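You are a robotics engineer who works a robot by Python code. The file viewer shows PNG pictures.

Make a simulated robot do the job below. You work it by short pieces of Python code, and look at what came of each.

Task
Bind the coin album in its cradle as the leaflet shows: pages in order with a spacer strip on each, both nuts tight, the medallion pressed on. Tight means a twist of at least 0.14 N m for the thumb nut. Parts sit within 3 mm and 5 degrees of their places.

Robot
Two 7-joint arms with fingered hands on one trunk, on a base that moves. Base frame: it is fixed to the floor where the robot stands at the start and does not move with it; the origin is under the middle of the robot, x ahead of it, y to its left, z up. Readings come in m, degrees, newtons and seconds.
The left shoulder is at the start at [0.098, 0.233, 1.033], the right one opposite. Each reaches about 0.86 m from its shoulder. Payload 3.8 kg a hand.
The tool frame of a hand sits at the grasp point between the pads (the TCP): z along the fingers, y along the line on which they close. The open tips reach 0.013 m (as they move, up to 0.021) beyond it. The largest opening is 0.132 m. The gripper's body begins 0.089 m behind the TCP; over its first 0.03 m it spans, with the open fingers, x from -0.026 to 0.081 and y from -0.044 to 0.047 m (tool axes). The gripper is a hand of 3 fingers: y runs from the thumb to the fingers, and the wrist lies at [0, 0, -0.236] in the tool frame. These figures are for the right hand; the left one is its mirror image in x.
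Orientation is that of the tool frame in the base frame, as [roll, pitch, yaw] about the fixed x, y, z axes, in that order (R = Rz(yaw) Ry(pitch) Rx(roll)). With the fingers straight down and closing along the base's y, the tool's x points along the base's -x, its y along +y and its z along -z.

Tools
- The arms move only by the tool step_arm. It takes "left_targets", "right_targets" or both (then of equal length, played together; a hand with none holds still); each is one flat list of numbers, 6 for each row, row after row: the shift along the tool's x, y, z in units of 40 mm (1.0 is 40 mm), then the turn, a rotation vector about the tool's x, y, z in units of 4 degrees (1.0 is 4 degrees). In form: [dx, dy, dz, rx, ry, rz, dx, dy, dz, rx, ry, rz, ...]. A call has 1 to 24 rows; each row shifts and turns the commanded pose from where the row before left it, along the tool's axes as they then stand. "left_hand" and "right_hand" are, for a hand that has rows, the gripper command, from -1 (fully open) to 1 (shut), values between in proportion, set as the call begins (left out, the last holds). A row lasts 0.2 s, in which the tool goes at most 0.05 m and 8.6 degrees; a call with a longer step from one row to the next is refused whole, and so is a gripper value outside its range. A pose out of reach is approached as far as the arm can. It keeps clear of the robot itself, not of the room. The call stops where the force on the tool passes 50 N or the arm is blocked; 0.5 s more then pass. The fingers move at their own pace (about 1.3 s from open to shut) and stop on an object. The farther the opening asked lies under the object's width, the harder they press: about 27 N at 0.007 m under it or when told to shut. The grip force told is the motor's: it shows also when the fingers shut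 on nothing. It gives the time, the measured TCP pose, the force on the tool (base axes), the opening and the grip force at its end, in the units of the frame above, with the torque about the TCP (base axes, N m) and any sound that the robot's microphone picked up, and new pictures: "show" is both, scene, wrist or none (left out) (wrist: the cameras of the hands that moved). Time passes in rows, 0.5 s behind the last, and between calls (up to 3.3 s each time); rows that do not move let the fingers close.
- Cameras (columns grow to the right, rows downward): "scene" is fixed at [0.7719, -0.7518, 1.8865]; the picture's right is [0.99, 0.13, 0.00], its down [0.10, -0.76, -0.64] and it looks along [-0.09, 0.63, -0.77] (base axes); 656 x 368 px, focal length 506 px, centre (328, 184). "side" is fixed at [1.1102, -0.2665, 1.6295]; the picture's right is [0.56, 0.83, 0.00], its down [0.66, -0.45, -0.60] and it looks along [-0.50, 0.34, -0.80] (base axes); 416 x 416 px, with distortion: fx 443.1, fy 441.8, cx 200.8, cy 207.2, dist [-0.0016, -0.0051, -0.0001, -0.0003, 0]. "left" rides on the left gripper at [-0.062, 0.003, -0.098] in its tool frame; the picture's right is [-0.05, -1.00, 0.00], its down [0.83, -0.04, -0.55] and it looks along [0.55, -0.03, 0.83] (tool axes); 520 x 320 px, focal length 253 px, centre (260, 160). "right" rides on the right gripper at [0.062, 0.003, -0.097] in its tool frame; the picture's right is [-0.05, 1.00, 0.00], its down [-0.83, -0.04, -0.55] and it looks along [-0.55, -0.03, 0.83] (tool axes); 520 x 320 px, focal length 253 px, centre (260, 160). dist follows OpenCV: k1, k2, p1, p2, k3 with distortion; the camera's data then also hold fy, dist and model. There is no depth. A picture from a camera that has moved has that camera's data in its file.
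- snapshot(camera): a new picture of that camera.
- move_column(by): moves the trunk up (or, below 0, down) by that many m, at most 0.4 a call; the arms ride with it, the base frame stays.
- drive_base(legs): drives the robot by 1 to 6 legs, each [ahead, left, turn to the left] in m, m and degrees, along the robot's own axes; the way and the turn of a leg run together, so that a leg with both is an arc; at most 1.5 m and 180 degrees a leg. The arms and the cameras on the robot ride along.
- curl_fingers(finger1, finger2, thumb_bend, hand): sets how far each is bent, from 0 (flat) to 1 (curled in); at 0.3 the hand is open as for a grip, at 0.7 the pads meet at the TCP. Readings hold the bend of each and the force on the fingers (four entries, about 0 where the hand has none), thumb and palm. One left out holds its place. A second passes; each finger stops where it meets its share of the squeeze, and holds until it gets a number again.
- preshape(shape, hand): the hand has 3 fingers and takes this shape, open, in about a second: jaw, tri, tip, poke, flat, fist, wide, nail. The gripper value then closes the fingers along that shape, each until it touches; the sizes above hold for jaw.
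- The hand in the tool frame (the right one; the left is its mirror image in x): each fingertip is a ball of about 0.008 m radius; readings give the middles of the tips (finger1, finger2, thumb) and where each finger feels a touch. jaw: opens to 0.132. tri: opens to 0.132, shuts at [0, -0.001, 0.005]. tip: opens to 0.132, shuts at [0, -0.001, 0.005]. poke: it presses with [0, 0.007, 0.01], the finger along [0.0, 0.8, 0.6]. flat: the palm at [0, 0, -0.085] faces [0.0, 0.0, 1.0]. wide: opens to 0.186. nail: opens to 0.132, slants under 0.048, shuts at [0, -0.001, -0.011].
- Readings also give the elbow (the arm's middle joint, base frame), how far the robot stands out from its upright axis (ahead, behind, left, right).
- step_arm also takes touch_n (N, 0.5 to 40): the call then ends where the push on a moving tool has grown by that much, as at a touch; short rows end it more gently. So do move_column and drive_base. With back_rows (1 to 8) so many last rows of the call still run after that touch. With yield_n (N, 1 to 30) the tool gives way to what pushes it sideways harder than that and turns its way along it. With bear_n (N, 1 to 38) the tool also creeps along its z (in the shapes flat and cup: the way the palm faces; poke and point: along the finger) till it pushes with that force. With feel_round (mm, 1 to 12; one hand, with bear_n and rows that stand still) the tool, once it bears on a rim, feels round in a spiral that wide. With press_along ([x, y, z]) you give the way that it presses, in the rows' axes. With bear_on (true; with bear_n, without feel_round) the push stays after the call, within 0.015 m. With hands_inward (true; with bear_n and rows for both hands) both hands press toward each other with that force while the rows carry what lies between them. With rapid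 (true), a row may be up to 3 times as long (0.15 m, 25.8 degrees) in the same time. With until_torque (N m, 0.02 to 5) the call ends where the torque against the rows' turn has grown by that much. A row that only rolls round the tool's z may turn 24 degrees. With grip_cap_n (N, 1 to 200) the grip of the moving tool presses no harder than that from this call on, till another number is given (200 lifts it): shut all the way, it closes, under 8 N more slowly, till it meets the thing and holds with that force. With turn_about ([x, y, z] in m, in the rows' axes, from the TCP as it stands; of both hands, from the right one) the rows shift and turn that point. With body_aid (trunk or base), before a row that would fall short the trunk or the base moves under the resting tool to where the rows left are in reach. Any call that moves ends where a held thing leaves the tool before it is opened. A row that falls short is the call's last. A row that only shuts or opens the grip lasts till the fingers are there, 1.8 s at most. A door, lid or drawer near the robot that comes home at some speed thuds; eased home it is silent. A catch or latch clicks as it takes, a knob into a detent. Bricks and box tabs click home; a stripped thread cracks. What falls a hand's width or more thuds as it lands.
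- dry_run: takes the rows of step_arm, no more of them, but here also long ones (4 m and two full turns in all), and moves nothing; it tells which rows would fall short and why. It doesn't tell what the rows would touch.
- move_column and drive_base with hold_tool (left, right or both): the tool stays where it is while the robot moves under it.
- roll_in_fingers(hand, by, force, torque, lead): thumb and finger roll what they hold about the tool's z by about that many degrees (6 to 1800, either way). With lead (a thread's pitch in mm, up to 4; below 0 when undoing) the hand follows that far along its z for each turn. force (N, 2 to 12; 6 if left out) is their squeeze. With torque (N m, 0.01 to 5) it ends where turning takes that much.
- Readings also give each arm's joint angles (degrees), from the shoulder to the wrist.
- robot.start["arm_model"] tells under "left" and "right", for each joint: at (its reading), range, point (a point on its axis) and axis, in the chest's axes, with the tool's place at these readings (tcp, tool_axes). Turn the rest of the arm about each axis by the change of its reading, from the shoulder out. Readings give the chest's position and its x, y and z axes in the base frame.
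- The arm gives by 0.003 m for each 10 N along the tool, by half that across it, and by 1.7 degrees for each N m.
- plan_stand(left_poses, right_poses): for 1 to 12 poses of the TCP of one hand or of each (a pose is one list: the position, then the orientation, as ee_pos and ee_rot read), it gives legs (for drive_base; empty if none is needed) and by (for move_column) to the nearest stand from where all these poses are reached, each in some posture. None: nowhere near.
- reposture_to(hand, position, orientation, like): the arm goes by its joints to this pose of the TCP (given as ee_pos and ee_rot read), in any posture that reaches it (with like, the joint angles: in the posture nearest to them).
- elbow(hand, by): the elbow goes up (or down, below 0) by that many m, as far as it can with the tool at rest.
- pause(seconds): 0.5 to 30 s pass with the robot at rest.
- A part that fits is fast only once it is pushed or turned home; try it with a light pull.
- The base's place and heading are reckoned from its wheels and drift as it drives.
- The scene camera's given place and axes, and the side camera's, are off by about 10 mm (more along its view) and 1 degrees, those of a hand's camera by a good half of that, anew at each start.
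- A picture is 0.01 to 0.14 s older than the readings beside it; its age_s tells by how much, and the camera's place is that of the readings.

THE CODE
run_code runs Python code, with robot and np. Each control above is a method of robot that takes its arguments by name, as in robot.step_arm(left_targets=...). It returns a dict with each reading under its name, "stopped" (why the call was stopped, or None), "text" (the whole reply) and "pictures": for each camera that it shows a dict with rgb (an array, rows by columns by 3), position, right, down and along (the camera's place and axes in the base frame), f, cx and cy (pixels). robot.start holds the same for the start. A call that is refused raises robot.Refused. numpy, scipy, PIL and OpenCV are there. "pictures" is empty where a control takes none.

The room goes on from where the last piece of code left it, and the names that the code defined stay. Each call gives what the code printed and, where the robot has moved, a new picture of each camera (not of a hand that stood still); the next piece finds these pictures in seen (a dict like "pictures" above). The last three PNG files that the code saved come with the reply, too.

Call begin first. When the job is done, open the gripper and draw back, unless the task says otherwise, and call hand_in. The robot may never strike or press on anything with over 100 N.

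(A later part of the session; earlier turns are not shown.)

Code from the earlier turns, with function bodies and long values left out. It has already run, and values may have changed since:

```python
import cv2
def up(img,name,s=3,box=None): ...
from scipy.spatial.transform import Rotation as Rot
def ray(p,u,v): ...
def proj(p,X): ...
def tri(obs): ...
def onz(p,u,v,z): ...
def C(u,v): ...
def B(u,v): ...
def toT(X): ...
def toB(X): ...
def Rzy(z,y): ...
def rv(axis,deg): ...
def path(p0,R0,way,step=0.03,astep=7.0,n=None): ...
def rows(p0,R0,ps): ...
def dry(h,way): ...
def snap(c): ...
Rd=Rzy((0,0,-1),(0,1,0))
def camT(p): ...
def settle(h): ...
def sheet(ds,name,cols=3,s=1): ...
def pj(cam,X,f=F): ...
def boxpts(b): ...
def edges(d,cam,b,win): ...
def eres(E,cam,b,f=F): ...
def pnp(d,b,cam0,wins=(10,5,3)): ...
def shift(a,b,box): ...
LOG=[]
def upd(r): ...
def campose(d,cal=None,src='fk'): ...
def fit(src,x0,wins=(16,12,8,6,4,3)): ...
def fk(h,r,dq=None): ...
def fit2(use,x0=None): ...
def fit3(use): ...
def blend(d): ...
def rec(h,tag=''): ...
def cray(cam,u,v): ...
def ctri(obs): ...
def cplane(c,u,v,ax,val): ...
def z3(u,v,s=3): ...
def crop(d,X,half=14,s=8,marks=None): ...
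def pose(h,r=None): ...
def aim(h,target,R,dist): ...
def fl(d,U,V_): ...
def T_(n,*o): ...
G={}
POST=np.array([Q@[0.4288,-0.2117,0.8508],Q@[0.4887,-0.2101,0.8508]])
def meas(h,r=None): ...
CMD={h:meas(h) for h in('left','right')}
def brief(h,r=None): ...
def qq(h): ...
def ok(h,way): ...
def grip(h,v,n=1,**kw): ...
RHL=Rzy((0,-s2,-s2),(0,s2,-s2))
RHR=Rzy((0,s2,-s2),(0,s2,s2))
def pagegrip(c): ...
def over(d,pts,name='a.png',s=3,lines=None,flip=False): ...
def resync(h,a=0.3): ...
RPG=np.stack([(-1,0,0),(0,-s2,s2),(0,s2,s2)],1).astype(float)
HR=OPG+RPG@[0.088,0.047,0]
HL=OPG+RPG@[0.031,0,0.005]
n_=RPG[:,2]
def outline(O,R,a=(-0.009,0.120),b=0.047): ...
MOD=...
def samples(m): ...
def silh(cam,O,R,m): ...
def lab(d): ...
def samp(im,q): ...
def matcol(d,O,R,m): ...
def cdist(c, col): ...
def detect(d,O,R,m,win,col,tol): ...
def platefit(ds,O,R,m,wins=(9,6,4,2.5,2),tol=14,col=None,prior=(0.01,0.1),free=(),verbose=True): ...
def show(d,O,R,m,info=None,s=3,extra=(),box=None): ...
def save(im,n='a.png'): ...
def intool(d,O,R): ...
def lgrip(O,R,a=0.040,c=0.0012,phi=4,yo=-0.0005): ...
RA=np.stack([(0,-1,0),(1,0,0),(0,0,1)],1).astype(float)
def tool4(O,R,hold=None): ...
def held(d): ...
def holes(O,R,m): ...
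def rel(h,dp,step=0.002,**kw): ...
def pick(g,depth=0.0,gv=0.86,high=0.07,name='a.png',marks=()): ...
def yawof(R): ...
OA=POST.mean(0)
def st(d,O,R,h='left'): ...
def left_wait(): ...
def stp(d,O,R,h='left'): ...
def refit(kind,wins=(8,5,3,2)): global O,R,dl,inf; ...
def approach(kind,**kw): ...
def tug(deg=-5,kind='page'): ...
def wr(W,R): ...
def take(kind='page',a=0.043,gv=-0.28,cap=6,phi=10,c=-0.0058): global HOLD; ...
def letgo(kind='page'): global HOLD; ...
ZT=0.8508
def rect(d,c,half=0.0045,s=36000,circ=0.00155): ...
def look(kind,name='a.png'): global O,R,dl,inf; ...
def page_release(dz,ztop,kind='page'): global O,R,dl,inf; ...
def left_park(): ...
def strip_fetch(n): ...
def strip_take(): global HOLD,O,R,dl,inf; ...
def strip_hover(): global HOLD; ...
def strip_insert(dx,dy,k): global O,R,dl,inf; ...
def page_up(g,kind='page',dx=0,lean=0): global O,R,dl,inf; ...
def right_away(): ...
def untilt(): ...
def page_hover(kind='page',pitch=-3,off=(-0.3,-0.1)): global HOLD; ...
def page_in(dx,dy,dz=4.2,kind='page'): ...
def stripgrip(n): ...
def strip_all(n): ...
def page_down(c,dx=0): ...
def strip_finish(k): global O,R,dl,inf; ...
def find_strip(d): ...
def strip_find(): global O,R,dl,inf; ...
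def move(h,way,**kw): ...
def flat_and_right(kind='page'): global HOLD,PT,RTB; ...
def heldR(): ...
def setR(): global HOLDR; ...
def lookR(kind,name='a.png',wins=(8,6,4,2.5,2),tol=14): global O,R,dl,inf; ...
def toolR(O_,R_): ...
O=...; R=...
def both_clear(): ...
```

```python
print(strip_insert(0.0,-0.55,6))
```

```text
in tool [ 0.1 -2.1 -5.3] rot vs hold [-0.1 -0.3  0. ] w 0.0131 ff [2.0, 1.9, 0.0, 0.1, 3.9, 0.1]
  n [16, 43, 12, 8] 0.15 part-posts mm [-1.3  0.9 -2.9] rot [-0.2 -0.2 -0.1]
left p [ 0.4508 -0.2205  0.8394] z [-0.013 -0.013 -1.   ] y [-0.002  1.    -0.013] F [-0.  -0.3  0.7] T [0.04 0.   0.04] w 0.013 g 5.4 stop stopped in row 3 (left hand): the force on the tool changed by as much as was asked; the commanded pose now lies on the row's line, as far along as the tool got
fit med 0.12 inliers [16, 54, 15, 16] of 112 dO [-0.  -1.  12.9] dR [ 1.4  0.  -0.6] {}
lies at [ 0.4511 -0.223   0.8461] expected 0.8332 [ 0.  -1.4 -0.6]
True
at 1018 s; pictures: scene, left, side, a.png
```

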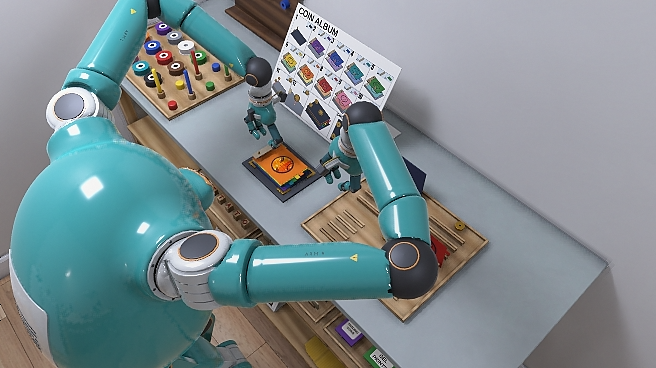

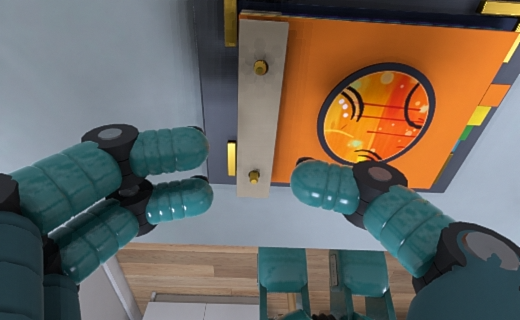

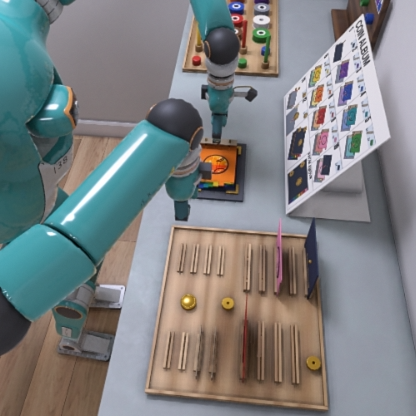

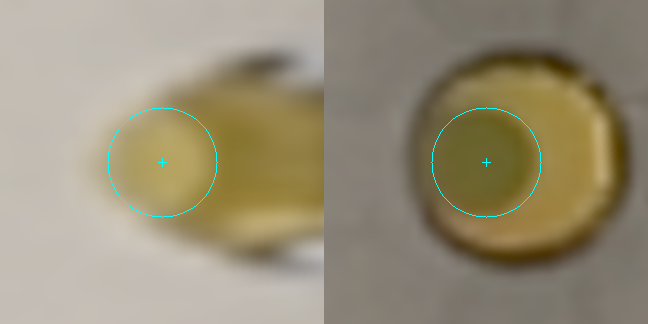

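```python
dl=rec('left');O,R,inf=platefit(dl,O,R,MOD['strip'],wins=(5,3,2),tol=10,prior=(0.02,0.05));print(O,np.degrees(Rot.from_matrix(R@RA.T).as_rotvec()).round(1))
H=holes(O,R,MOD['strip'])
sheet([crop(dl,H[0],half=20,s=10,marks=[]),crop(dl,H[1],half=20,s=10,marks=[])],'a.png',2)
dr=rec('right');save(crop(dr,OA,half=60,s=7,marks=list(POST)),'b.png')
for l in LOG[-8:]:print(l['clock'],l.get('left_contact_force'),l.get('left_width'),l.get('left_finger forces'),l['stopped'], toT(l['left_ee_pos']) if 'left_ee_pos' in l else '')
```

```text
fit med 0.12 inliers [16, 54, 15, 16] of 112 dO [-0.  0.  0.] dR [ 0. -0.  0.] {}
[ 0.4511 -0.223   0.8461] [-0.  -1.4 -0.6]
1009.9 [-0.7, 0.4, -0.1] 0.0131 [1.9, 2.0, 0.0, 0.0, 3.8, 0.0] None [ 0.4515 -0.2215  0.8587]
1010.3 [0.0, -0.9, 0.3] 0.0131 [1.8, 1.9, 0.0, 0.0, 3.8, 0.0] None [ 0.452  -0.222   0.8569]
1011.3 [0.0, 0.6, -0.3] 0.0131 [1.8, 1.9, 0.0, 0.0, 3.9, 0.0] None [ 0.4506 -0.2204  0.8503]
1011.8 [0.4, -0.4, 0.0] 0.0131 [2.0, 1.8, 0.0, 0.0, 3.7, 0.0] None [ 0.4524 -0.2206  0.8479]
1013.3 [0.5, 0.3, 1.5] 0.0131 [2.0, 1.9, 0.0, 0.1, 3.9, 0.1] None [ 0.4528 -0.2212  0.8434]
1014.4 [0.2, -0.2, 0.7] 0.013 [1.7, 1.5, 0.1, 0.0, 6.1, 0.0] stopped in row 3 (left hand): the force on the tool changed by as much as was asked; the commanded pose now lies on the row's line, as far along as the tool got [ 0.4502 -0.2206  0.8392]
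1016.0 [-0.6, 1.0, 0.0] 0.0303 [0.1, 0.0, 0.1, 0.0, 0.0, 0.1] None [ 0.4503 -0.2206  0.8393]
1017.5 [0.0, 0.4, 0.8] 0.0303 [0.0, 0.1, 0.1, 0.1, 0.1, 0.1] None [ 0.4508 -0.2212  0.8737]
at 1018 s; pictures: a.png, b.png
```

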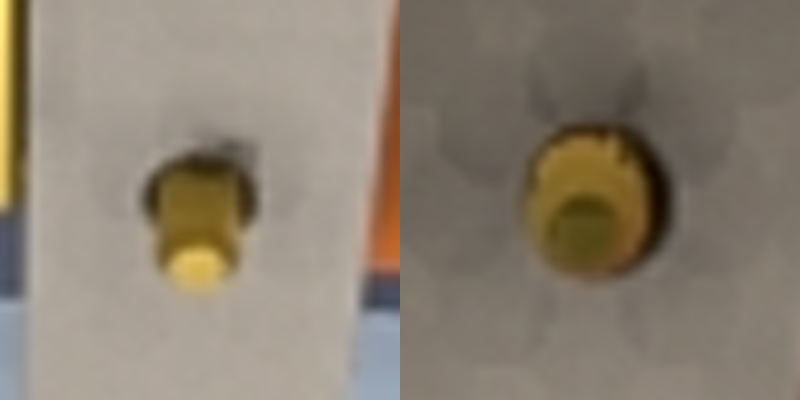

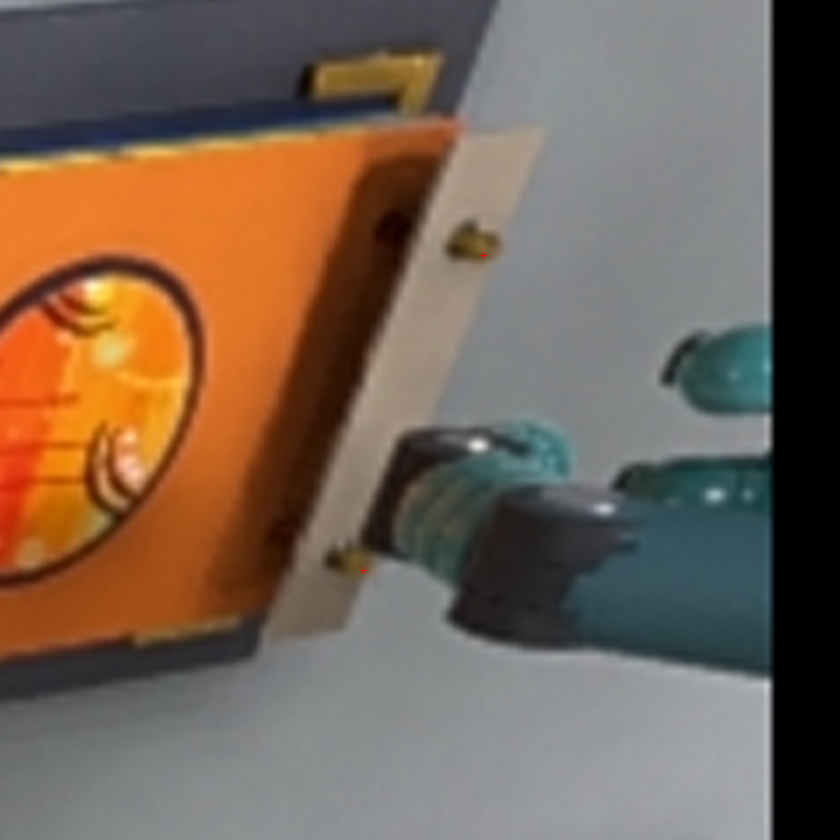

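```python
P,Rt=CMD['left'];Rn=rv((0,0,1),yawof(R))@Rd
move('left',[(np.r_[O[0],O[1]+0.0015,0.848],Rn)],step=0.006,quiet=True,touch_n=2)
move('left',[(np.r_[O[0],O[1]+0.0015,0.8412],Rn)],step=0.003,touch_n=2,sync=0.5)
dl=rec('left');O,R,inf=platefit(dl,O,R,MOD['strip'],wins=(6,4,3,2),tol=10,prior=(0.02,0.05));print(O,np.degrees(Rot.from_matrix(R@RA.T).as_rotvec()).round(1),intool(dl,O,R)[0])
H=holes(O,R,MOD['strip']);sheet([rect(dl,np.r_[H[i][:2],ZT],half=0.006) for i in(0,1)]+[rect(dl,H[i],half=0.006,circ=0.0025) for i in(0,1)],'a.png',2)
```

```text
left p [ 0.4514 -0.2224  0.8403] z [-0.002  0.001 -1.   ] y [0.007 1.    0.001] F [ 0.6  0.9 -0.5] T [0.01 0.01 0.01] w 0.0303 g 0.1 stop None
fit med 0.16 inliers [16, 60, 16, 10] of 112 dO [ 0.4  0.5 -1.2] dR [-0.3 -0.1 -0.1] {}
[ 0.4516 -0.2234  0.8449] [-0.1 -1.1 -0.7] [ 0.0001 -0.001  -0.0043]
at 1020 s; pictures: scene, left, side, a.png
```

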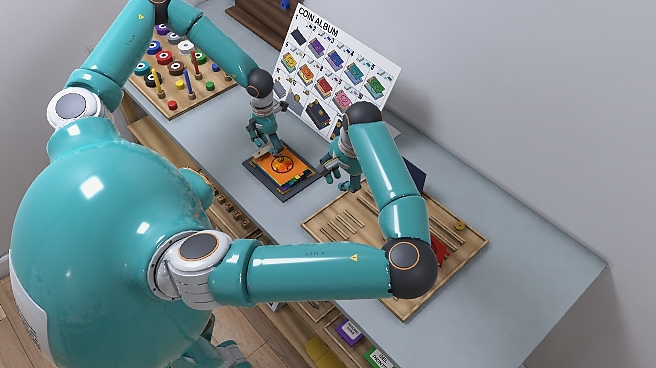

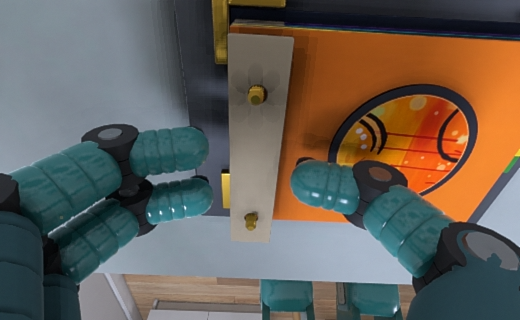

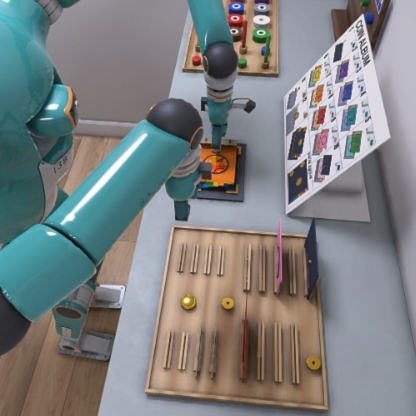

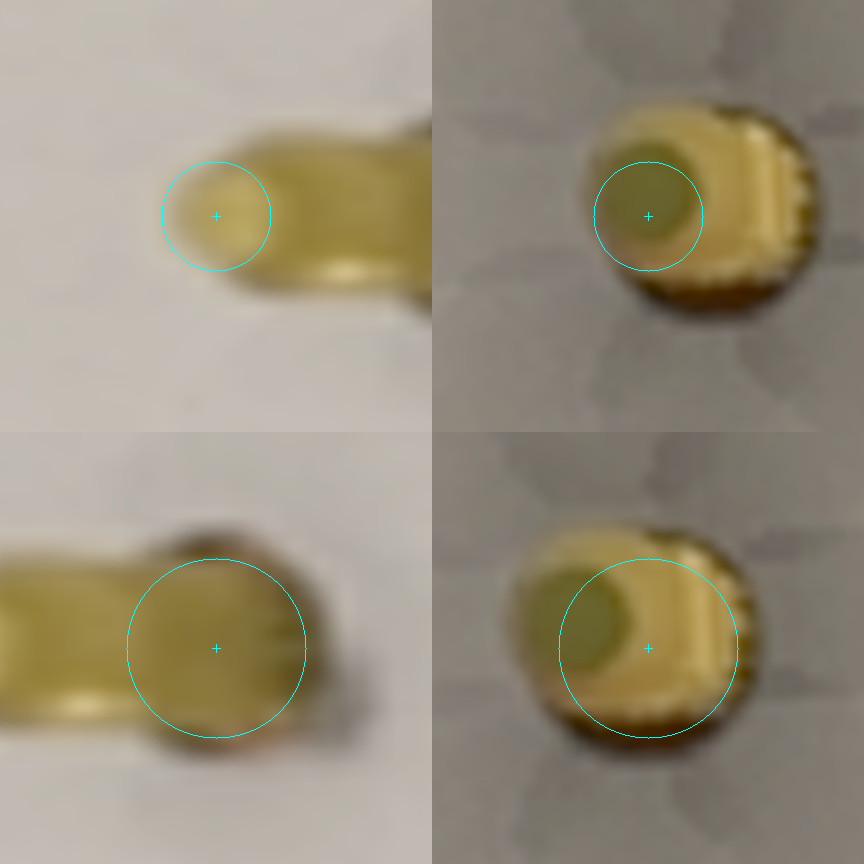

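```python
P,Rt=CMD['left'];move('left',[(P+[0.0003,0.0013,-0.0003],rv((0,0,1),0.5)@Rt)],step=0.002,sync=0)
r=grip('left',1.0,6,grip_cap_n=5);brief('left');print(r.get('left_touch'),r['left_finger forces'])
dl=rec('left');O,R,inf=platefit(dl,O,R,MOD['strip'],wins=(6,4,3,2),tol=10,prior=(0.02,0.05));print(O,np.degrees(Rot.from_matrix(R@RA.T).as_rotvec()).round(1),intool(dl,O,R)[0])
H=holes(O,R,MOD['strip']);sheet([rect(dl,np.r_[H[i][:2],ZT],half=0.006) for i in(0,1)]+[rect(dl,H[i],half=0.006,circ=0.0025) for i in(0,1)],'a.png',2)
```

```text
left p [ 0.4512 -0.2196  0.8405] z [-0.002  0.    -1.   ] y [-0.001  1.     0.   ] F [ 0.6 -0.1 -0.3] T [ 0.    0.03 -0.03] w 0.0303 g 0.1 stop None
left p [ 0.4512 -0.2199  0.8407] z [-0.002  0.001 -1.   ] y [-0.001  1.     0.001] F [ 0.4 -0.8  1.2] T [-0.03  0.02 -0.02] w 0.012 g 4.8 stop None
[[-0.011, 0.008, -0.0034], [0.0113, 0.0083, -0.0031], [0.0007, -0.0122, -0.0034]] [1.8, 3.0, 0.0, 0.0, 5.3, 0.0]
fit med 0.13 inliers [16, 45, 16, 5] of 94 dO [-1.4 -0.2  0.1] dR [-0.1 -0.5  0.5] {}
[ 0.4514 -0.222   0.845 ] [-0.5 -1.1 -0.2] [ 0.0001 -0.0018 -0.0041]
at 1023 s; pictures: scene, left, side, a.png
```

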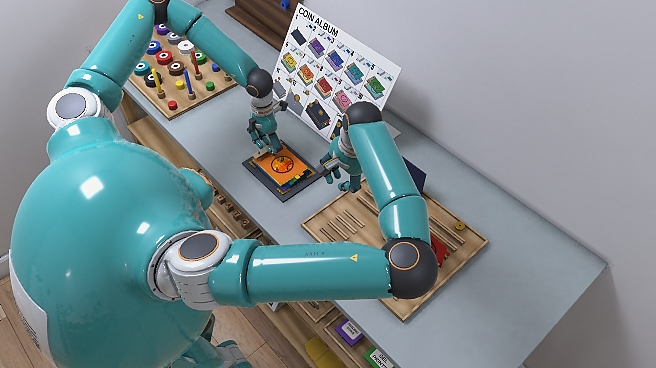

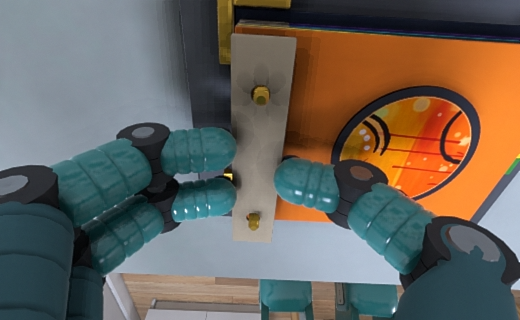

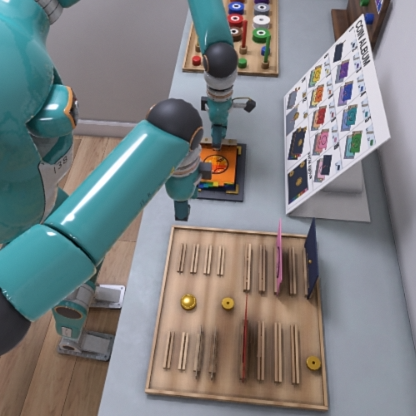

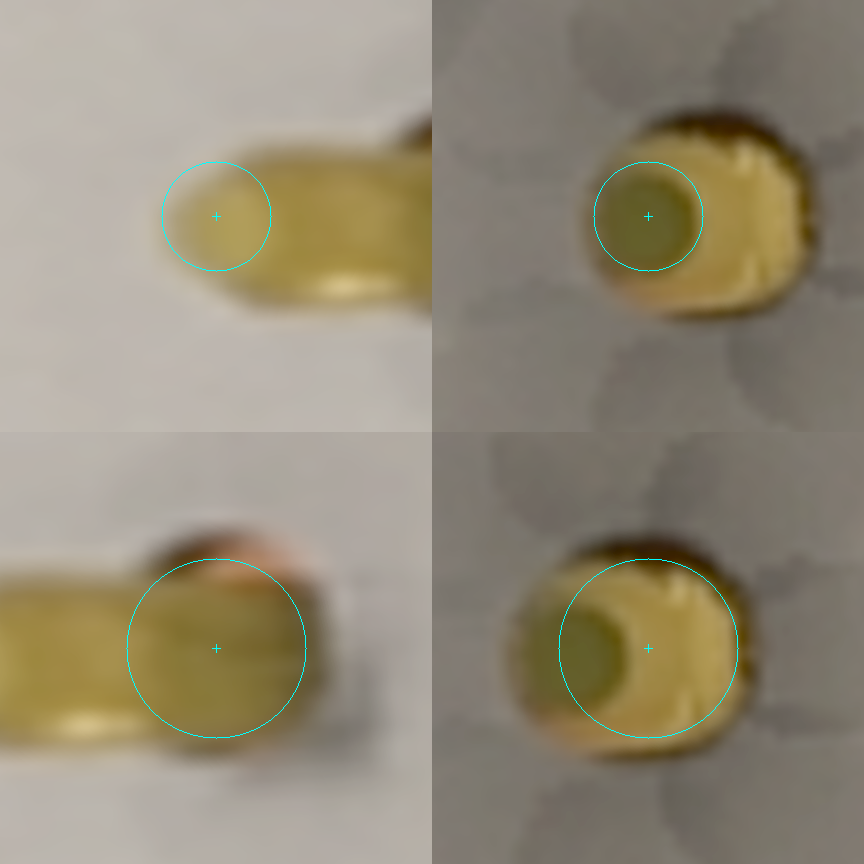

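```python
HOLD=intool(dl,O,R)
def slook(name='a.png'):
    global dl,O,R,inf
    dl=rec('left');O,R,inf=platefit(dl,*held(dl),MOD['strip'],wins=(8,6,4,3,2),tol=10,prior=(0.02,0.05),verbose=False);print(O,np.degrees(Rot.from_matrix(R@RA.T).as_rotvec()).round(1),intool(dl,O,R)[0],inf['n'],dl['r']['left_finger forces'])
    H=holes(O,R,MOD['strip']);sheet([rect(dl,np.r_[H[i][:2],ZT],half=0.006) for i in(0,1)]+[rect(dl,H[i],half=0.006,circ=0.0025) for i in(0,1)],name,2)
rel('left',(0.4,-0.35,-0.8),step=0.001);r=rel('left',(0,0,-3),step=0.001,touch_n=2.2);slook()
```

```text
left p [ 0.451  -0.2201  0.8406] z [-0.002  0.001 -1.   ] y [-0.001  1.     0.001] F [1.1 0.  2.3] T [-0.   -0.01  0.05] w 0.012 g 5.1 stop None
left p [ 0.451  -0.2201  0.8403] z [-0.002  0.002 -1.   ] y [-0.001  1.     0.002] F [ 0.2 -0.6 -0.4] T [ 0.01  0.02 -0.01] w 0.0121 g 5.2 stop stopped in row 2 (left hand): the force on the tool changed by as much as was asked; the commanded pose now lies on the row's line, as far along as the tool got
[ 0.4513 -0.2222  0.8451] [ 0.  -1.1 -0.2] [ 0.0001 -0.0018 -0.0047] [16, 44, 16, 5] [2.4, 2.7, 0.0, 0.0, 5.0, 0.0]
at 1024 s; pictures: scene, side, a.png
```

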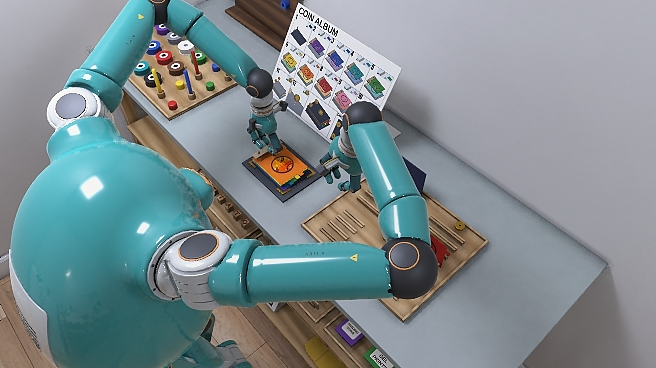

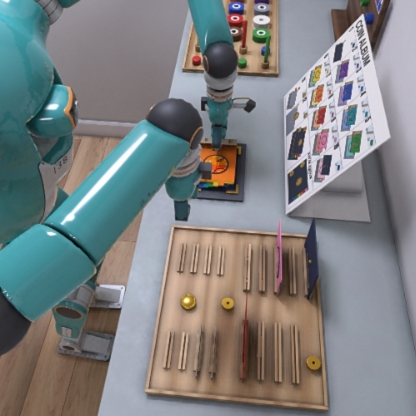

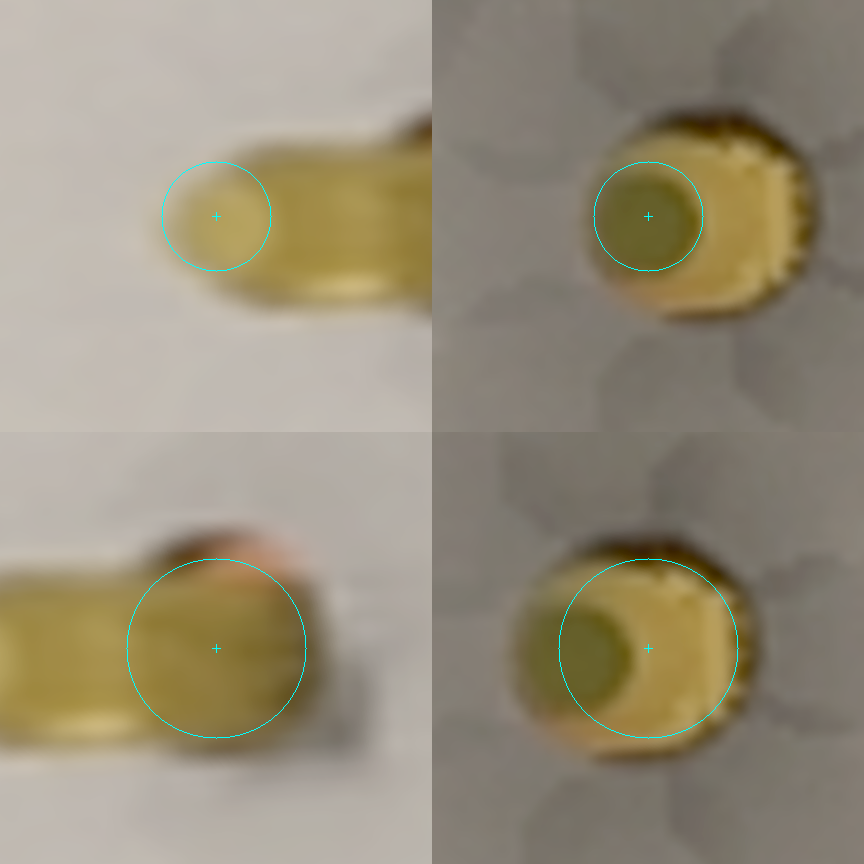

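```python
rel('left',(0.9,-0.3,2.0),step=0.001);slook()
```

```text
left p [ 0.4529 -0.2213  0.8419] z [-0.001  0.001 -1.   ] y [-0.002  1.     0.001] F [0.2 0.9 0.3] T [ 0.   -0.04 -0.02] w 0.0121 g 5.5 stop None
[ 0.453  -0.2231  0.8466] [ 0.2 -1.3 -0.1] [ 0.0001 -0.0018 -0.0048] [16, 43, 16, 12] [2.4, 2.8, 0.0, 0.0, 4.9, 0.1]
at 1025 s; pictures: scene, side, a.png
```

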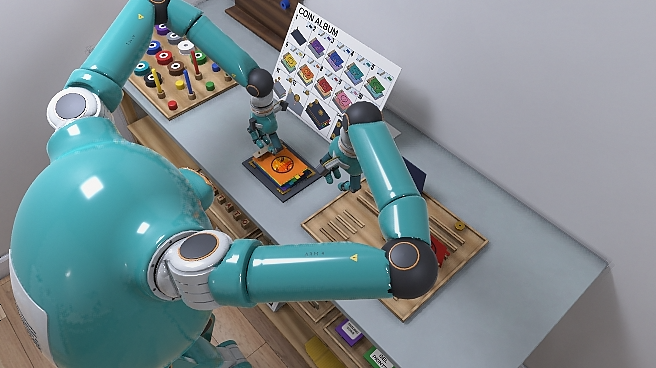

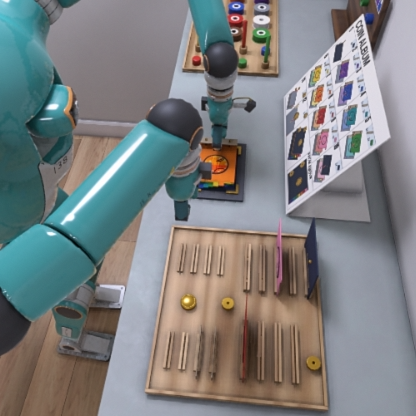

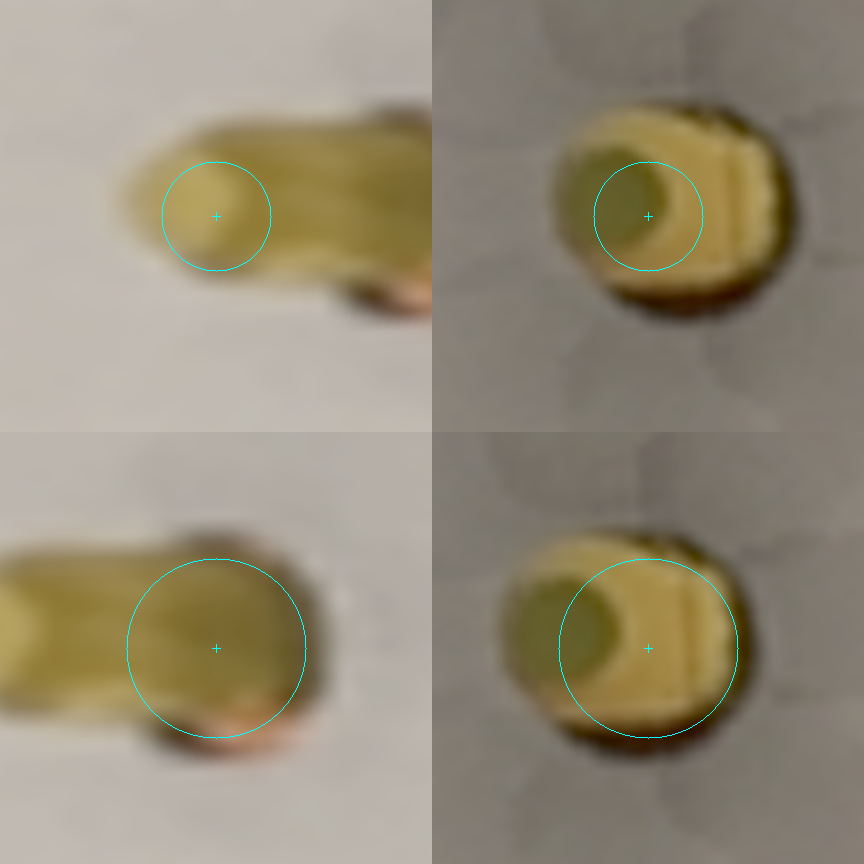

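```python
rel('left',(-0.25,0.25,-0.8),step=0.001);r=rel('left',(0,0,-4.5),step=0.001,touch_n=2.2);slook()
```

```text
left p [ 0.4527 -0.2213  0.8414] z [-0.002  0.002 -1.   ] y [-0.001  1.     0.002] F [-0.1 -0.5 -0.5] T [ 0.    0.01 -0.02] w 0.0121 g 4.7 stop None
left p [ 0.4514 -0.2211  0.8375] z [-0.002  0.002 -1.   ] y [-0.002  1.     0.002] F [-1.2 -0.7 -0.7] T [-0.   -0.01 -0.02] w 0.0121 g 5.5 stop None
[ 0.4518 -0.2231  0.8422] [-0.  -1.1 -0.1] [ 0.0001 -0.0018 -0.0047] [16, 45, 16, 6] [2.4, 2.7, 0.1, 0.0, 5.0, 0.1]
at 1027 s; pictures: scene, left, side, a.png
```

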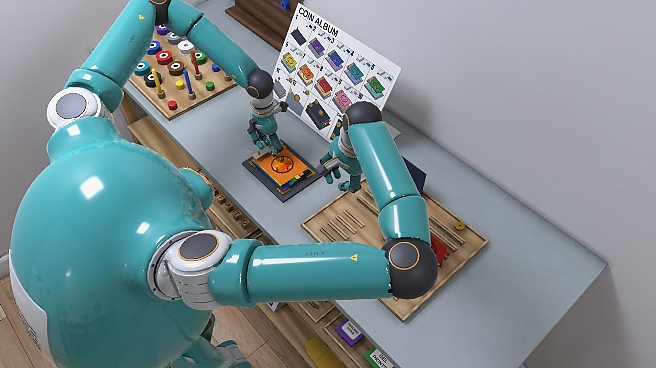

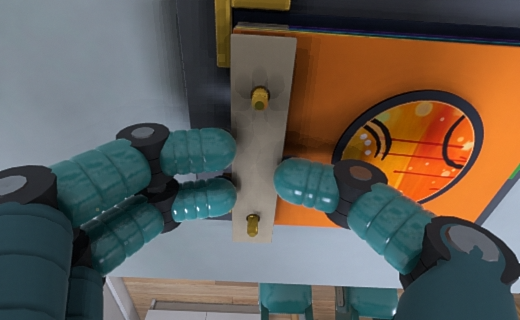

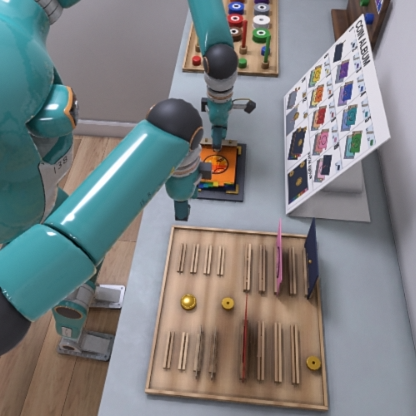

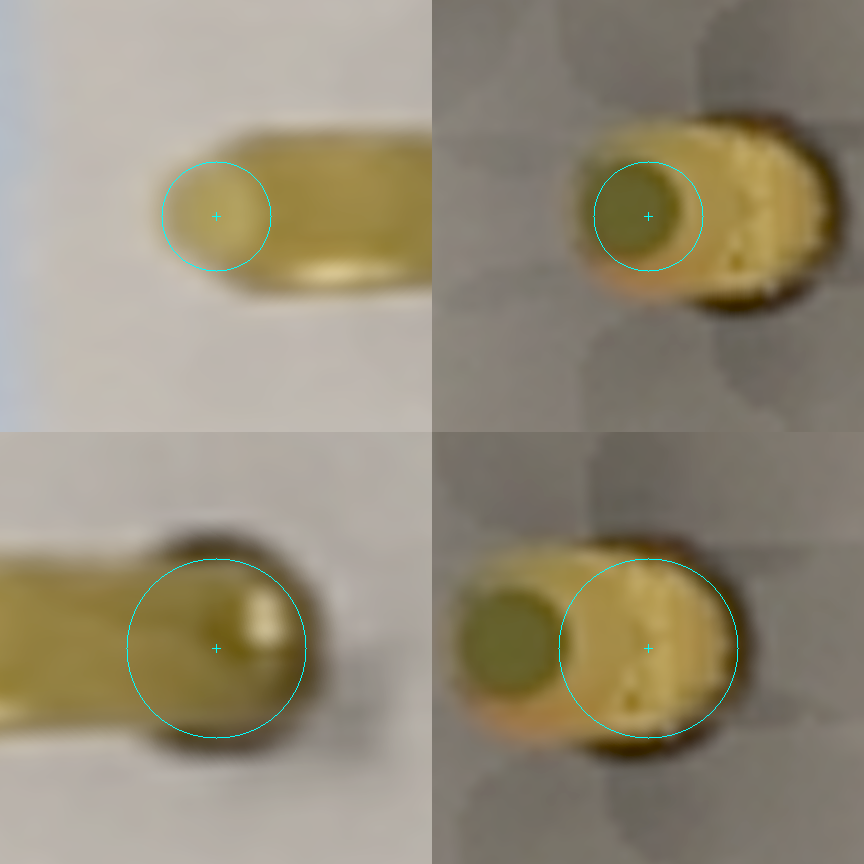

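```python
print(strip_finish(6))
```

```text
left p [ 0.453  -0.2218  0.832 ] z [-0.002  0.002 -1.   ] y [-0.001  1.     0.002] F [-0.3  0.7  0. ] T [-0.   -0.03 -0.01] w 0.0121 g 4.9 stop None
fit med 0.16 inliers [14, 57, 16, 14] of 107 dO [ 0.1  0.  -0.1] dR [1.5 0.  0.3] {}
lies at [ 0.4521 -0.2232  0.8331] expected 0.8332 [ 0.  -1.5  0.3]
True
at 1031 s; pictures: scene, left, side
```

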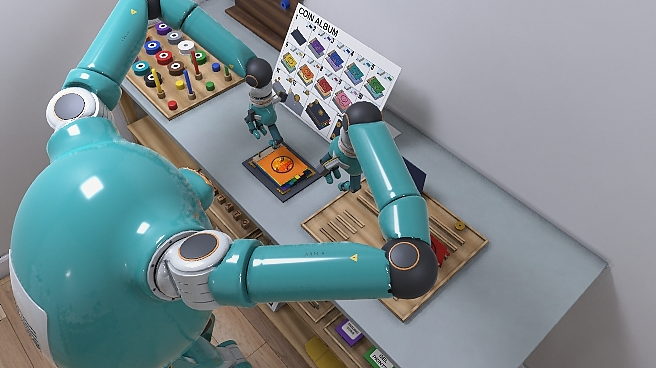

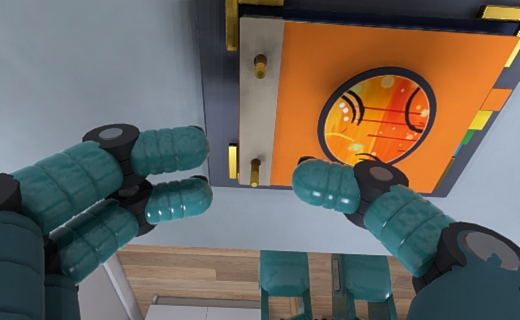

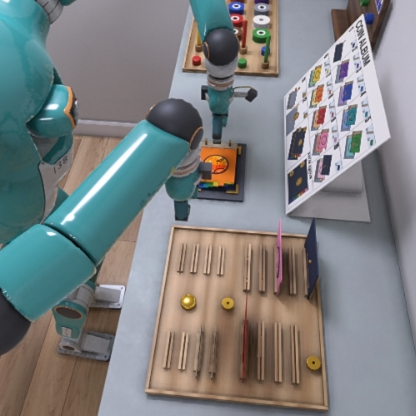

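```python
left_wait();d,g=page_down('red',-0.0005);qq('right');print(g)
over(d,[G['redL'],G['redR'],g],'a.png',2)
None
```

```text
right p [ 0.5403 -0.7582  0.8996] z [-0.005  0.005 -1.   ] y [-1.    -0.     0.005] F [-0.   0.4  0.2] T [-0.02 -0.    0.02] w 0.0106 g 0.0 stop None
[[0.0113, 0.0129, 0.0047], [-0.0121, 0.0125, 0.0052], [0.0005, -0.0134, 0.0044]] [0.0, 0.0, 0.0, 0.1, 0.0, 0.0]
    q [84.9, 71.8, -68.1, 81.0, 92.6, -85.1, -152.2] elbow [ 0.264 -0.869  1.162]
[ 0.5397 -0.7595  0.9009]
at 1044 s; pictures: scene, right, left, side, a.png
```

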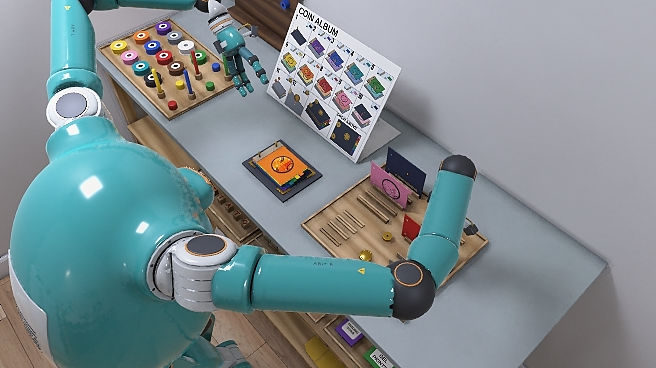

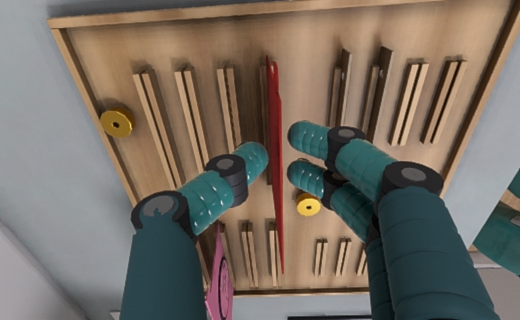

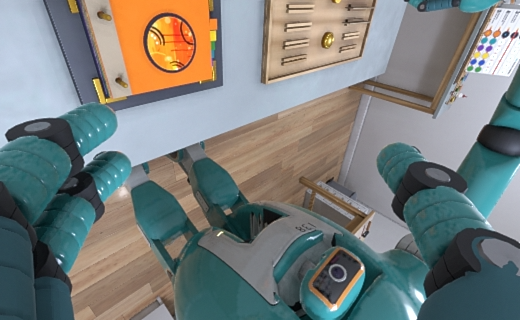

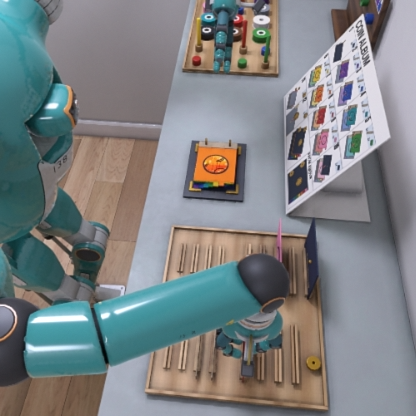

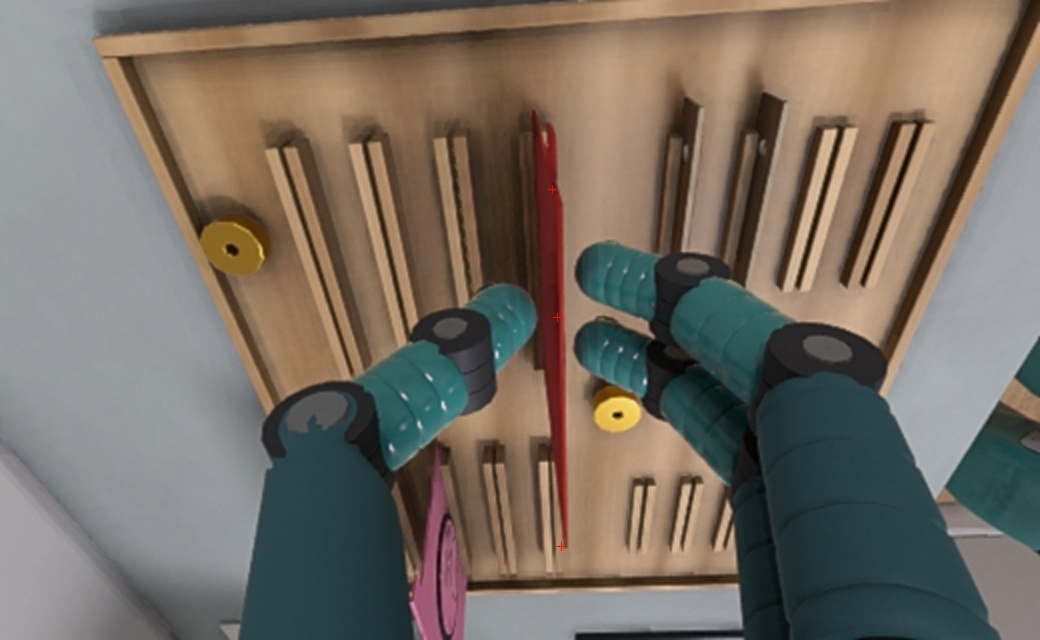

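```python
print('nut2',cplane(d,*z3(232,249,2),2,0.8194),'nut1',cplane(d,*z3(617,414,2),2,0.8194))
okk=page_up(g,'page') and take('page',a=0.042) and letgo('page');print(okk)
save(show(dl,O,R,MOD['page'],s=2),'b.png')
```

```text
nut2 [ 0.6679 -0.7466  0.8194] nut1 [ 0.5071 -0.646   0.8194]
right p [ 0.5401 -0.7589  0.8994] z [-0.006  0.004 -1.   ] y [-1.     0.001  0.006] F [-0.3  0.  -0.3] T [-0.03  0.01 -0.01] w 0.0 g 19.9 stop None
[[0.011, 0.0057, 0.0049], [-0.0124, 0.0056, 0.0047], [-0.0001, -0.0076, 0.0024]] [9.6, 8.0, 0.1, 0.1, 17.7, 0.0]
fit med 0.1 inliers [47, 56, 20, 20] of 144 dO [3.  2.3 0.6] dR [0.9 1.1 0.4] {}
in right tool [ 0.0026 -0.0001 -0.0029]
t 1058.0 in tool [-41.6  -4.4  15.4] [ 9.4  0.4 -0.3] w 0.1101 ff [0.0, 0.0, 0.0, 0.0, 0.0, 0.0] touch None
t 1059.4 in tool [-41.6  -0.7  -4.9] [ 9.8  0.1 -0.1] w 0.1101 ff [0.0, 0.0, 0.0, 0.0, 0.1, 0.0] touch None
t 1059.9 in tool [-42.3  -0.8  -6.1] [ 9.8  0.1 -0.1] w 0.1101 ff [0.0, 0.1, 0.1, 0.0, 0.0, 0.0] touch None
t 1061.3 in tool [-42.1   0.4  -8.4] [ 9.8 -1.1 -0.5] w 0.0886 ff [3.1, 2.7, 0.0, 0.0, 6.6, 0.0] touch [[-0.0123, 0.0472, 0.0003], [0.0109, 0.0463, 0.0001], [0.0003, -0.0479, -0.0161]]
t 1062.5 in tool [-42.1   0.4  -8.5] [ 9.7 -1.2 -0.5] w 0.0887 ff [3.0, 2.7, 0.0, 0.0, 6.5, 0.0] touch [[-0.0121, 0.0467, 0.0001], [0.0115, 0.0468, 0.0009], [0.0001, -0.0477, -0.0166]]
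GOOD
t 1064.7 in tool [-41.1   1.4 -18.3] [13.3 -8.9 -1. ] w 0.0864 ff [1.2, 1.9, 0.0, 0.0, 2.7, 0.0] touch [[-0.0116, 0.0471, -0.0042], [0.0122, 0.0459, 0.001], [0.0005, -0.0464, -0.0244]]
SLIP, right shut again 8.491542573655252
False
at 1066 s; pictures: scene, right, left, side, b.png
```

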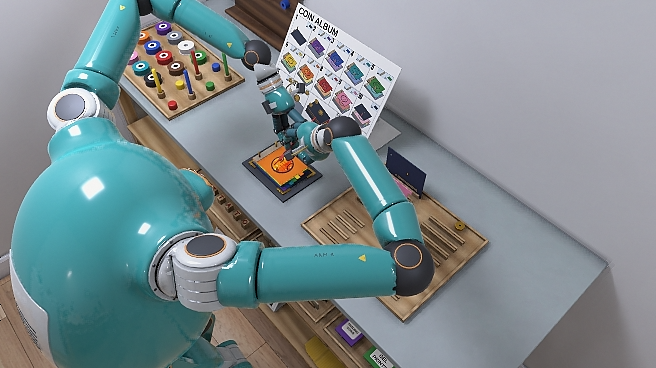

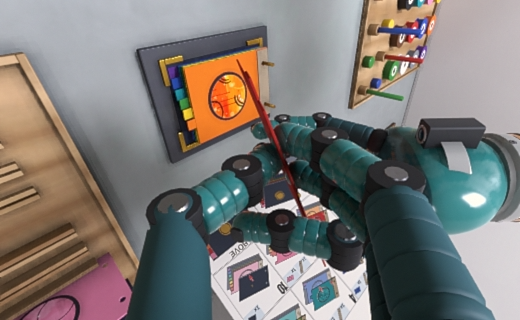

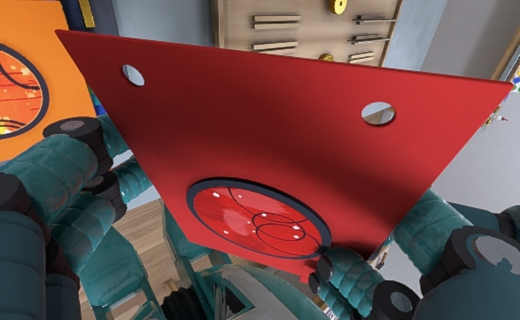

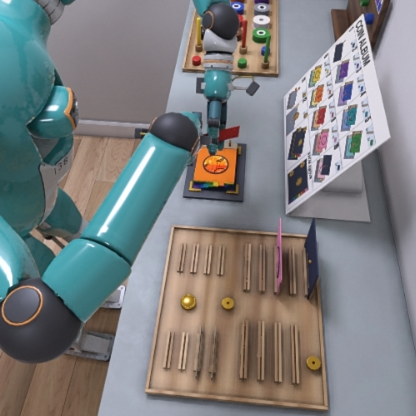

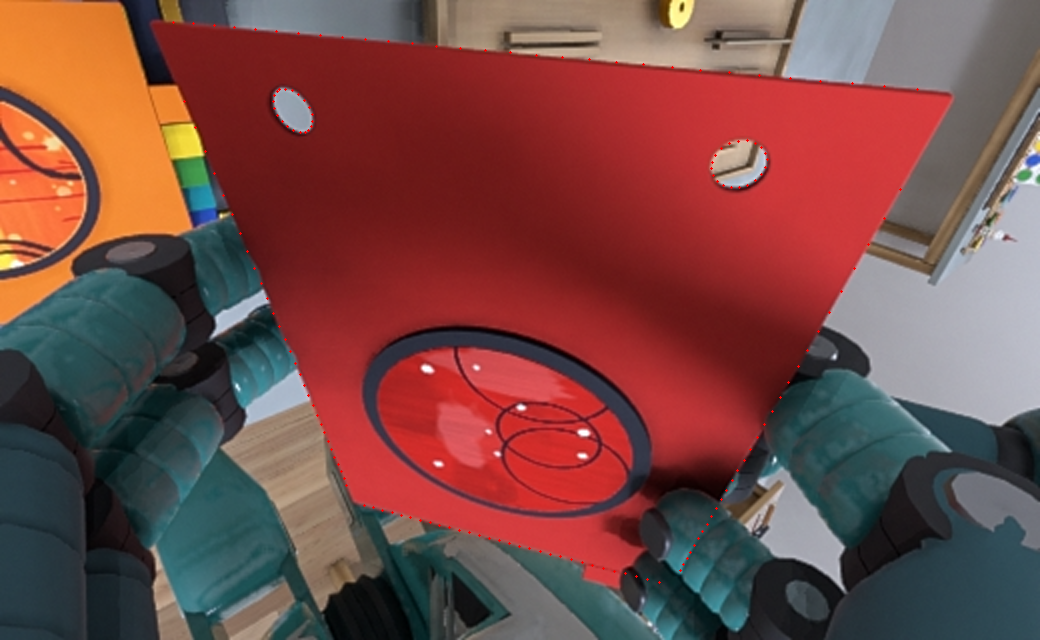

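```python
r=upd(robot.pause(seconds=0.8));brief('right');brief('left')
for h in('right','left'):print(h,r[h+'_fingertips'],r[h+'_finger forces'],r.get(h+'_touch'))
refit('page',wins=(20,14,8,5,3,2));Pr,Rr=meas('right');print('in right tool',Rr.T@(O+R@[0.088,MOD['page']['b'],0]-Pr),(Rr.T@R).round(3))
save(show(dl,O,R,MOD['page'],s=2),'b.png'); print(HR,RHR,HL,RHL,RPG,n_)
for l in LOG[-9:]:print(l['clock'],l['right_finger forces'],l['left_finger forces'],l['right_contact_force'],l['left_contact_force'],l['right_width'])
```

```text
right p [ 0.4102 -0.4024  1.0218] z [ 0.007  0.709 -0.706] y [-0.001  0.706  0.709] F [-0.   0.2 -0.3] T [-0.02 -0.04  0.01] w 0.002 g 20.5 stop None
left p [ 0.4536 -0.3772  0.9817] z [ 0.013 -0.639 -0.769] y [-0.004  0.769 -0.639] F [ 0.3 -0.5  0.1] T [0.07 0.01 0.03] w 0.0815 g 0.7 stop None
right [[0.0122, 0.0059, 0.0039], [-0.0118, 0.0107, 0.0046], [0.0004, -0.0058, 0.0025]] [8.1, 8.3, 0.0, 0.1, 15.5, 0.0] [[0.0103, -0.0009, 0.0024], [-0.013, 0.0075, 0.004], [0.0018, -0.0004, 0.003]]
left [[-0.0122, 0.0481, 0.0062], [0.0125, 0.0492, 0.0052], [0.0001, -0.0508, 0.0045]] [0.4, 0.8, 0.0, 0.0, 2.0, 0.0] [[-0.0106, 0.0465, -0.0064], [0.0124, 0.045, 0.0002], [-0.0003, -0.0485, -0.031]]
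t 1066.6 in tool [-43.9   3.8 -29.3] [ 17.  -15.1  -3.8] w 0.0815 ff [0.4, 0.8, 0.0, 0.0, 2.0, 0.0] touch [[-0.0106, 0.0465, -0.0064], [0.0124, 0.045, 0.0002], [-0.0003, -0.0485, -0.031]]
POOR FIT [34, 22, 0, 2] 0.134594645052925
in right tool [-0.0037  0.0056 -0.0067] [[ 0.96  -0.033  0.279]
 [-0.266  0.21   0.941]
 [-0.09  -0.977  0.193]]
[ 0.4075 -0.4032  1.0232] [[-1.      0.      0.    ]
 [ 0.      0.7071  0.7071]
 [ 0.      0.7071 -0.7071]] [ 0.4645 -0.3665  0.9935] [[-1.      0.      0.    ]
 [ 0.      0.7071 -0.7071]
 [-0.     -0.7071 -0.7071]] [[-1.      0.      0.    ]
 [ 0.     -0.7071  0.7071]
 [ 0.      0.7071  0.7071]] [0.     0.7071 0.7071]
1058.0 [8.7, 8.5, 0.1, 0.0, 17.5, 0.0] [0.0, 0.0, 0.0, 0.0, 0.0, 0.0] [0.1, -0.2, -0.5] [0.0, -0.2, 0.2] 0.0
1059.4 [8.8, 8.5, 0.1, 0.0, 17.4, 0.0] [0.0, 0.0, 0.0, 0.0, 0.1, 0.0] [0.8, 0.0, -0.8] [0.2, 0.5, -0.9] 0.0
1059.9 [8.8, 8.5, 0.0, 0.0, 17.5, 0.0] [0.0, 0.1, 0.1, 0.0, 0.0, 0.0] [-0.3, 0.0, -0.4] [0.1, 0.0, -0.1] 0.0
1061.3 [8.7, 9.1, 0.0, 0.1, 17.0, 0.0] [3.1, 2.7, 0.0, 0.0, 6.6, 0.0] [-0.6, 0.1, -0.9] [1.1, -0.9, -0.2] 0.0
1062.5 [8.6, 9.2, 0.1, 0.1, 17.0, 0.1] [3.0, 2.7, 0.0, 0.0, 6.5, 0.0] [-0.1, 0.6, -0.1] [0.9, -0.4, -0.1] 0.0
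1063.9 [0.2, 0.0, 0.1, 0.0, 0.1, 0.0] [3.1, 2.8, 0.0, 0.0, 5.6, 0.0] [0.1, 0.2, -0.5] [0.2, 0.6, -0.5] 0.0087
1064.7 [0.0, 0.3, 0.1, 0.0, 0.0, 0.1] [1.2, 1.9, 0.0, 0.0, 2.7, 0.0] [-0.7, 0.9, -0.2] [0.9, -0.5, -0.3] 0.0088
1065.8 [7.8, 8.4, 0.1, 0.0, 15.2, 0.1] [0.5, 0.9, 0.1, 0.0, 2.0, 0.0] [-1.0, 0.3, 1.0] [2.2, -1.0, -0.5] 0.002
1066.6 [8.1, 8.3, 0.0, 0.1, 15.5, 0.0] [0.4, 0.8, 0.0, 0.0, 2.0, 0.0] [-0.2, 0.1, -0.3] [0.6, -0.1, 0.1] 0.002
at 1067 s; pictures: scene, side, b.png
```

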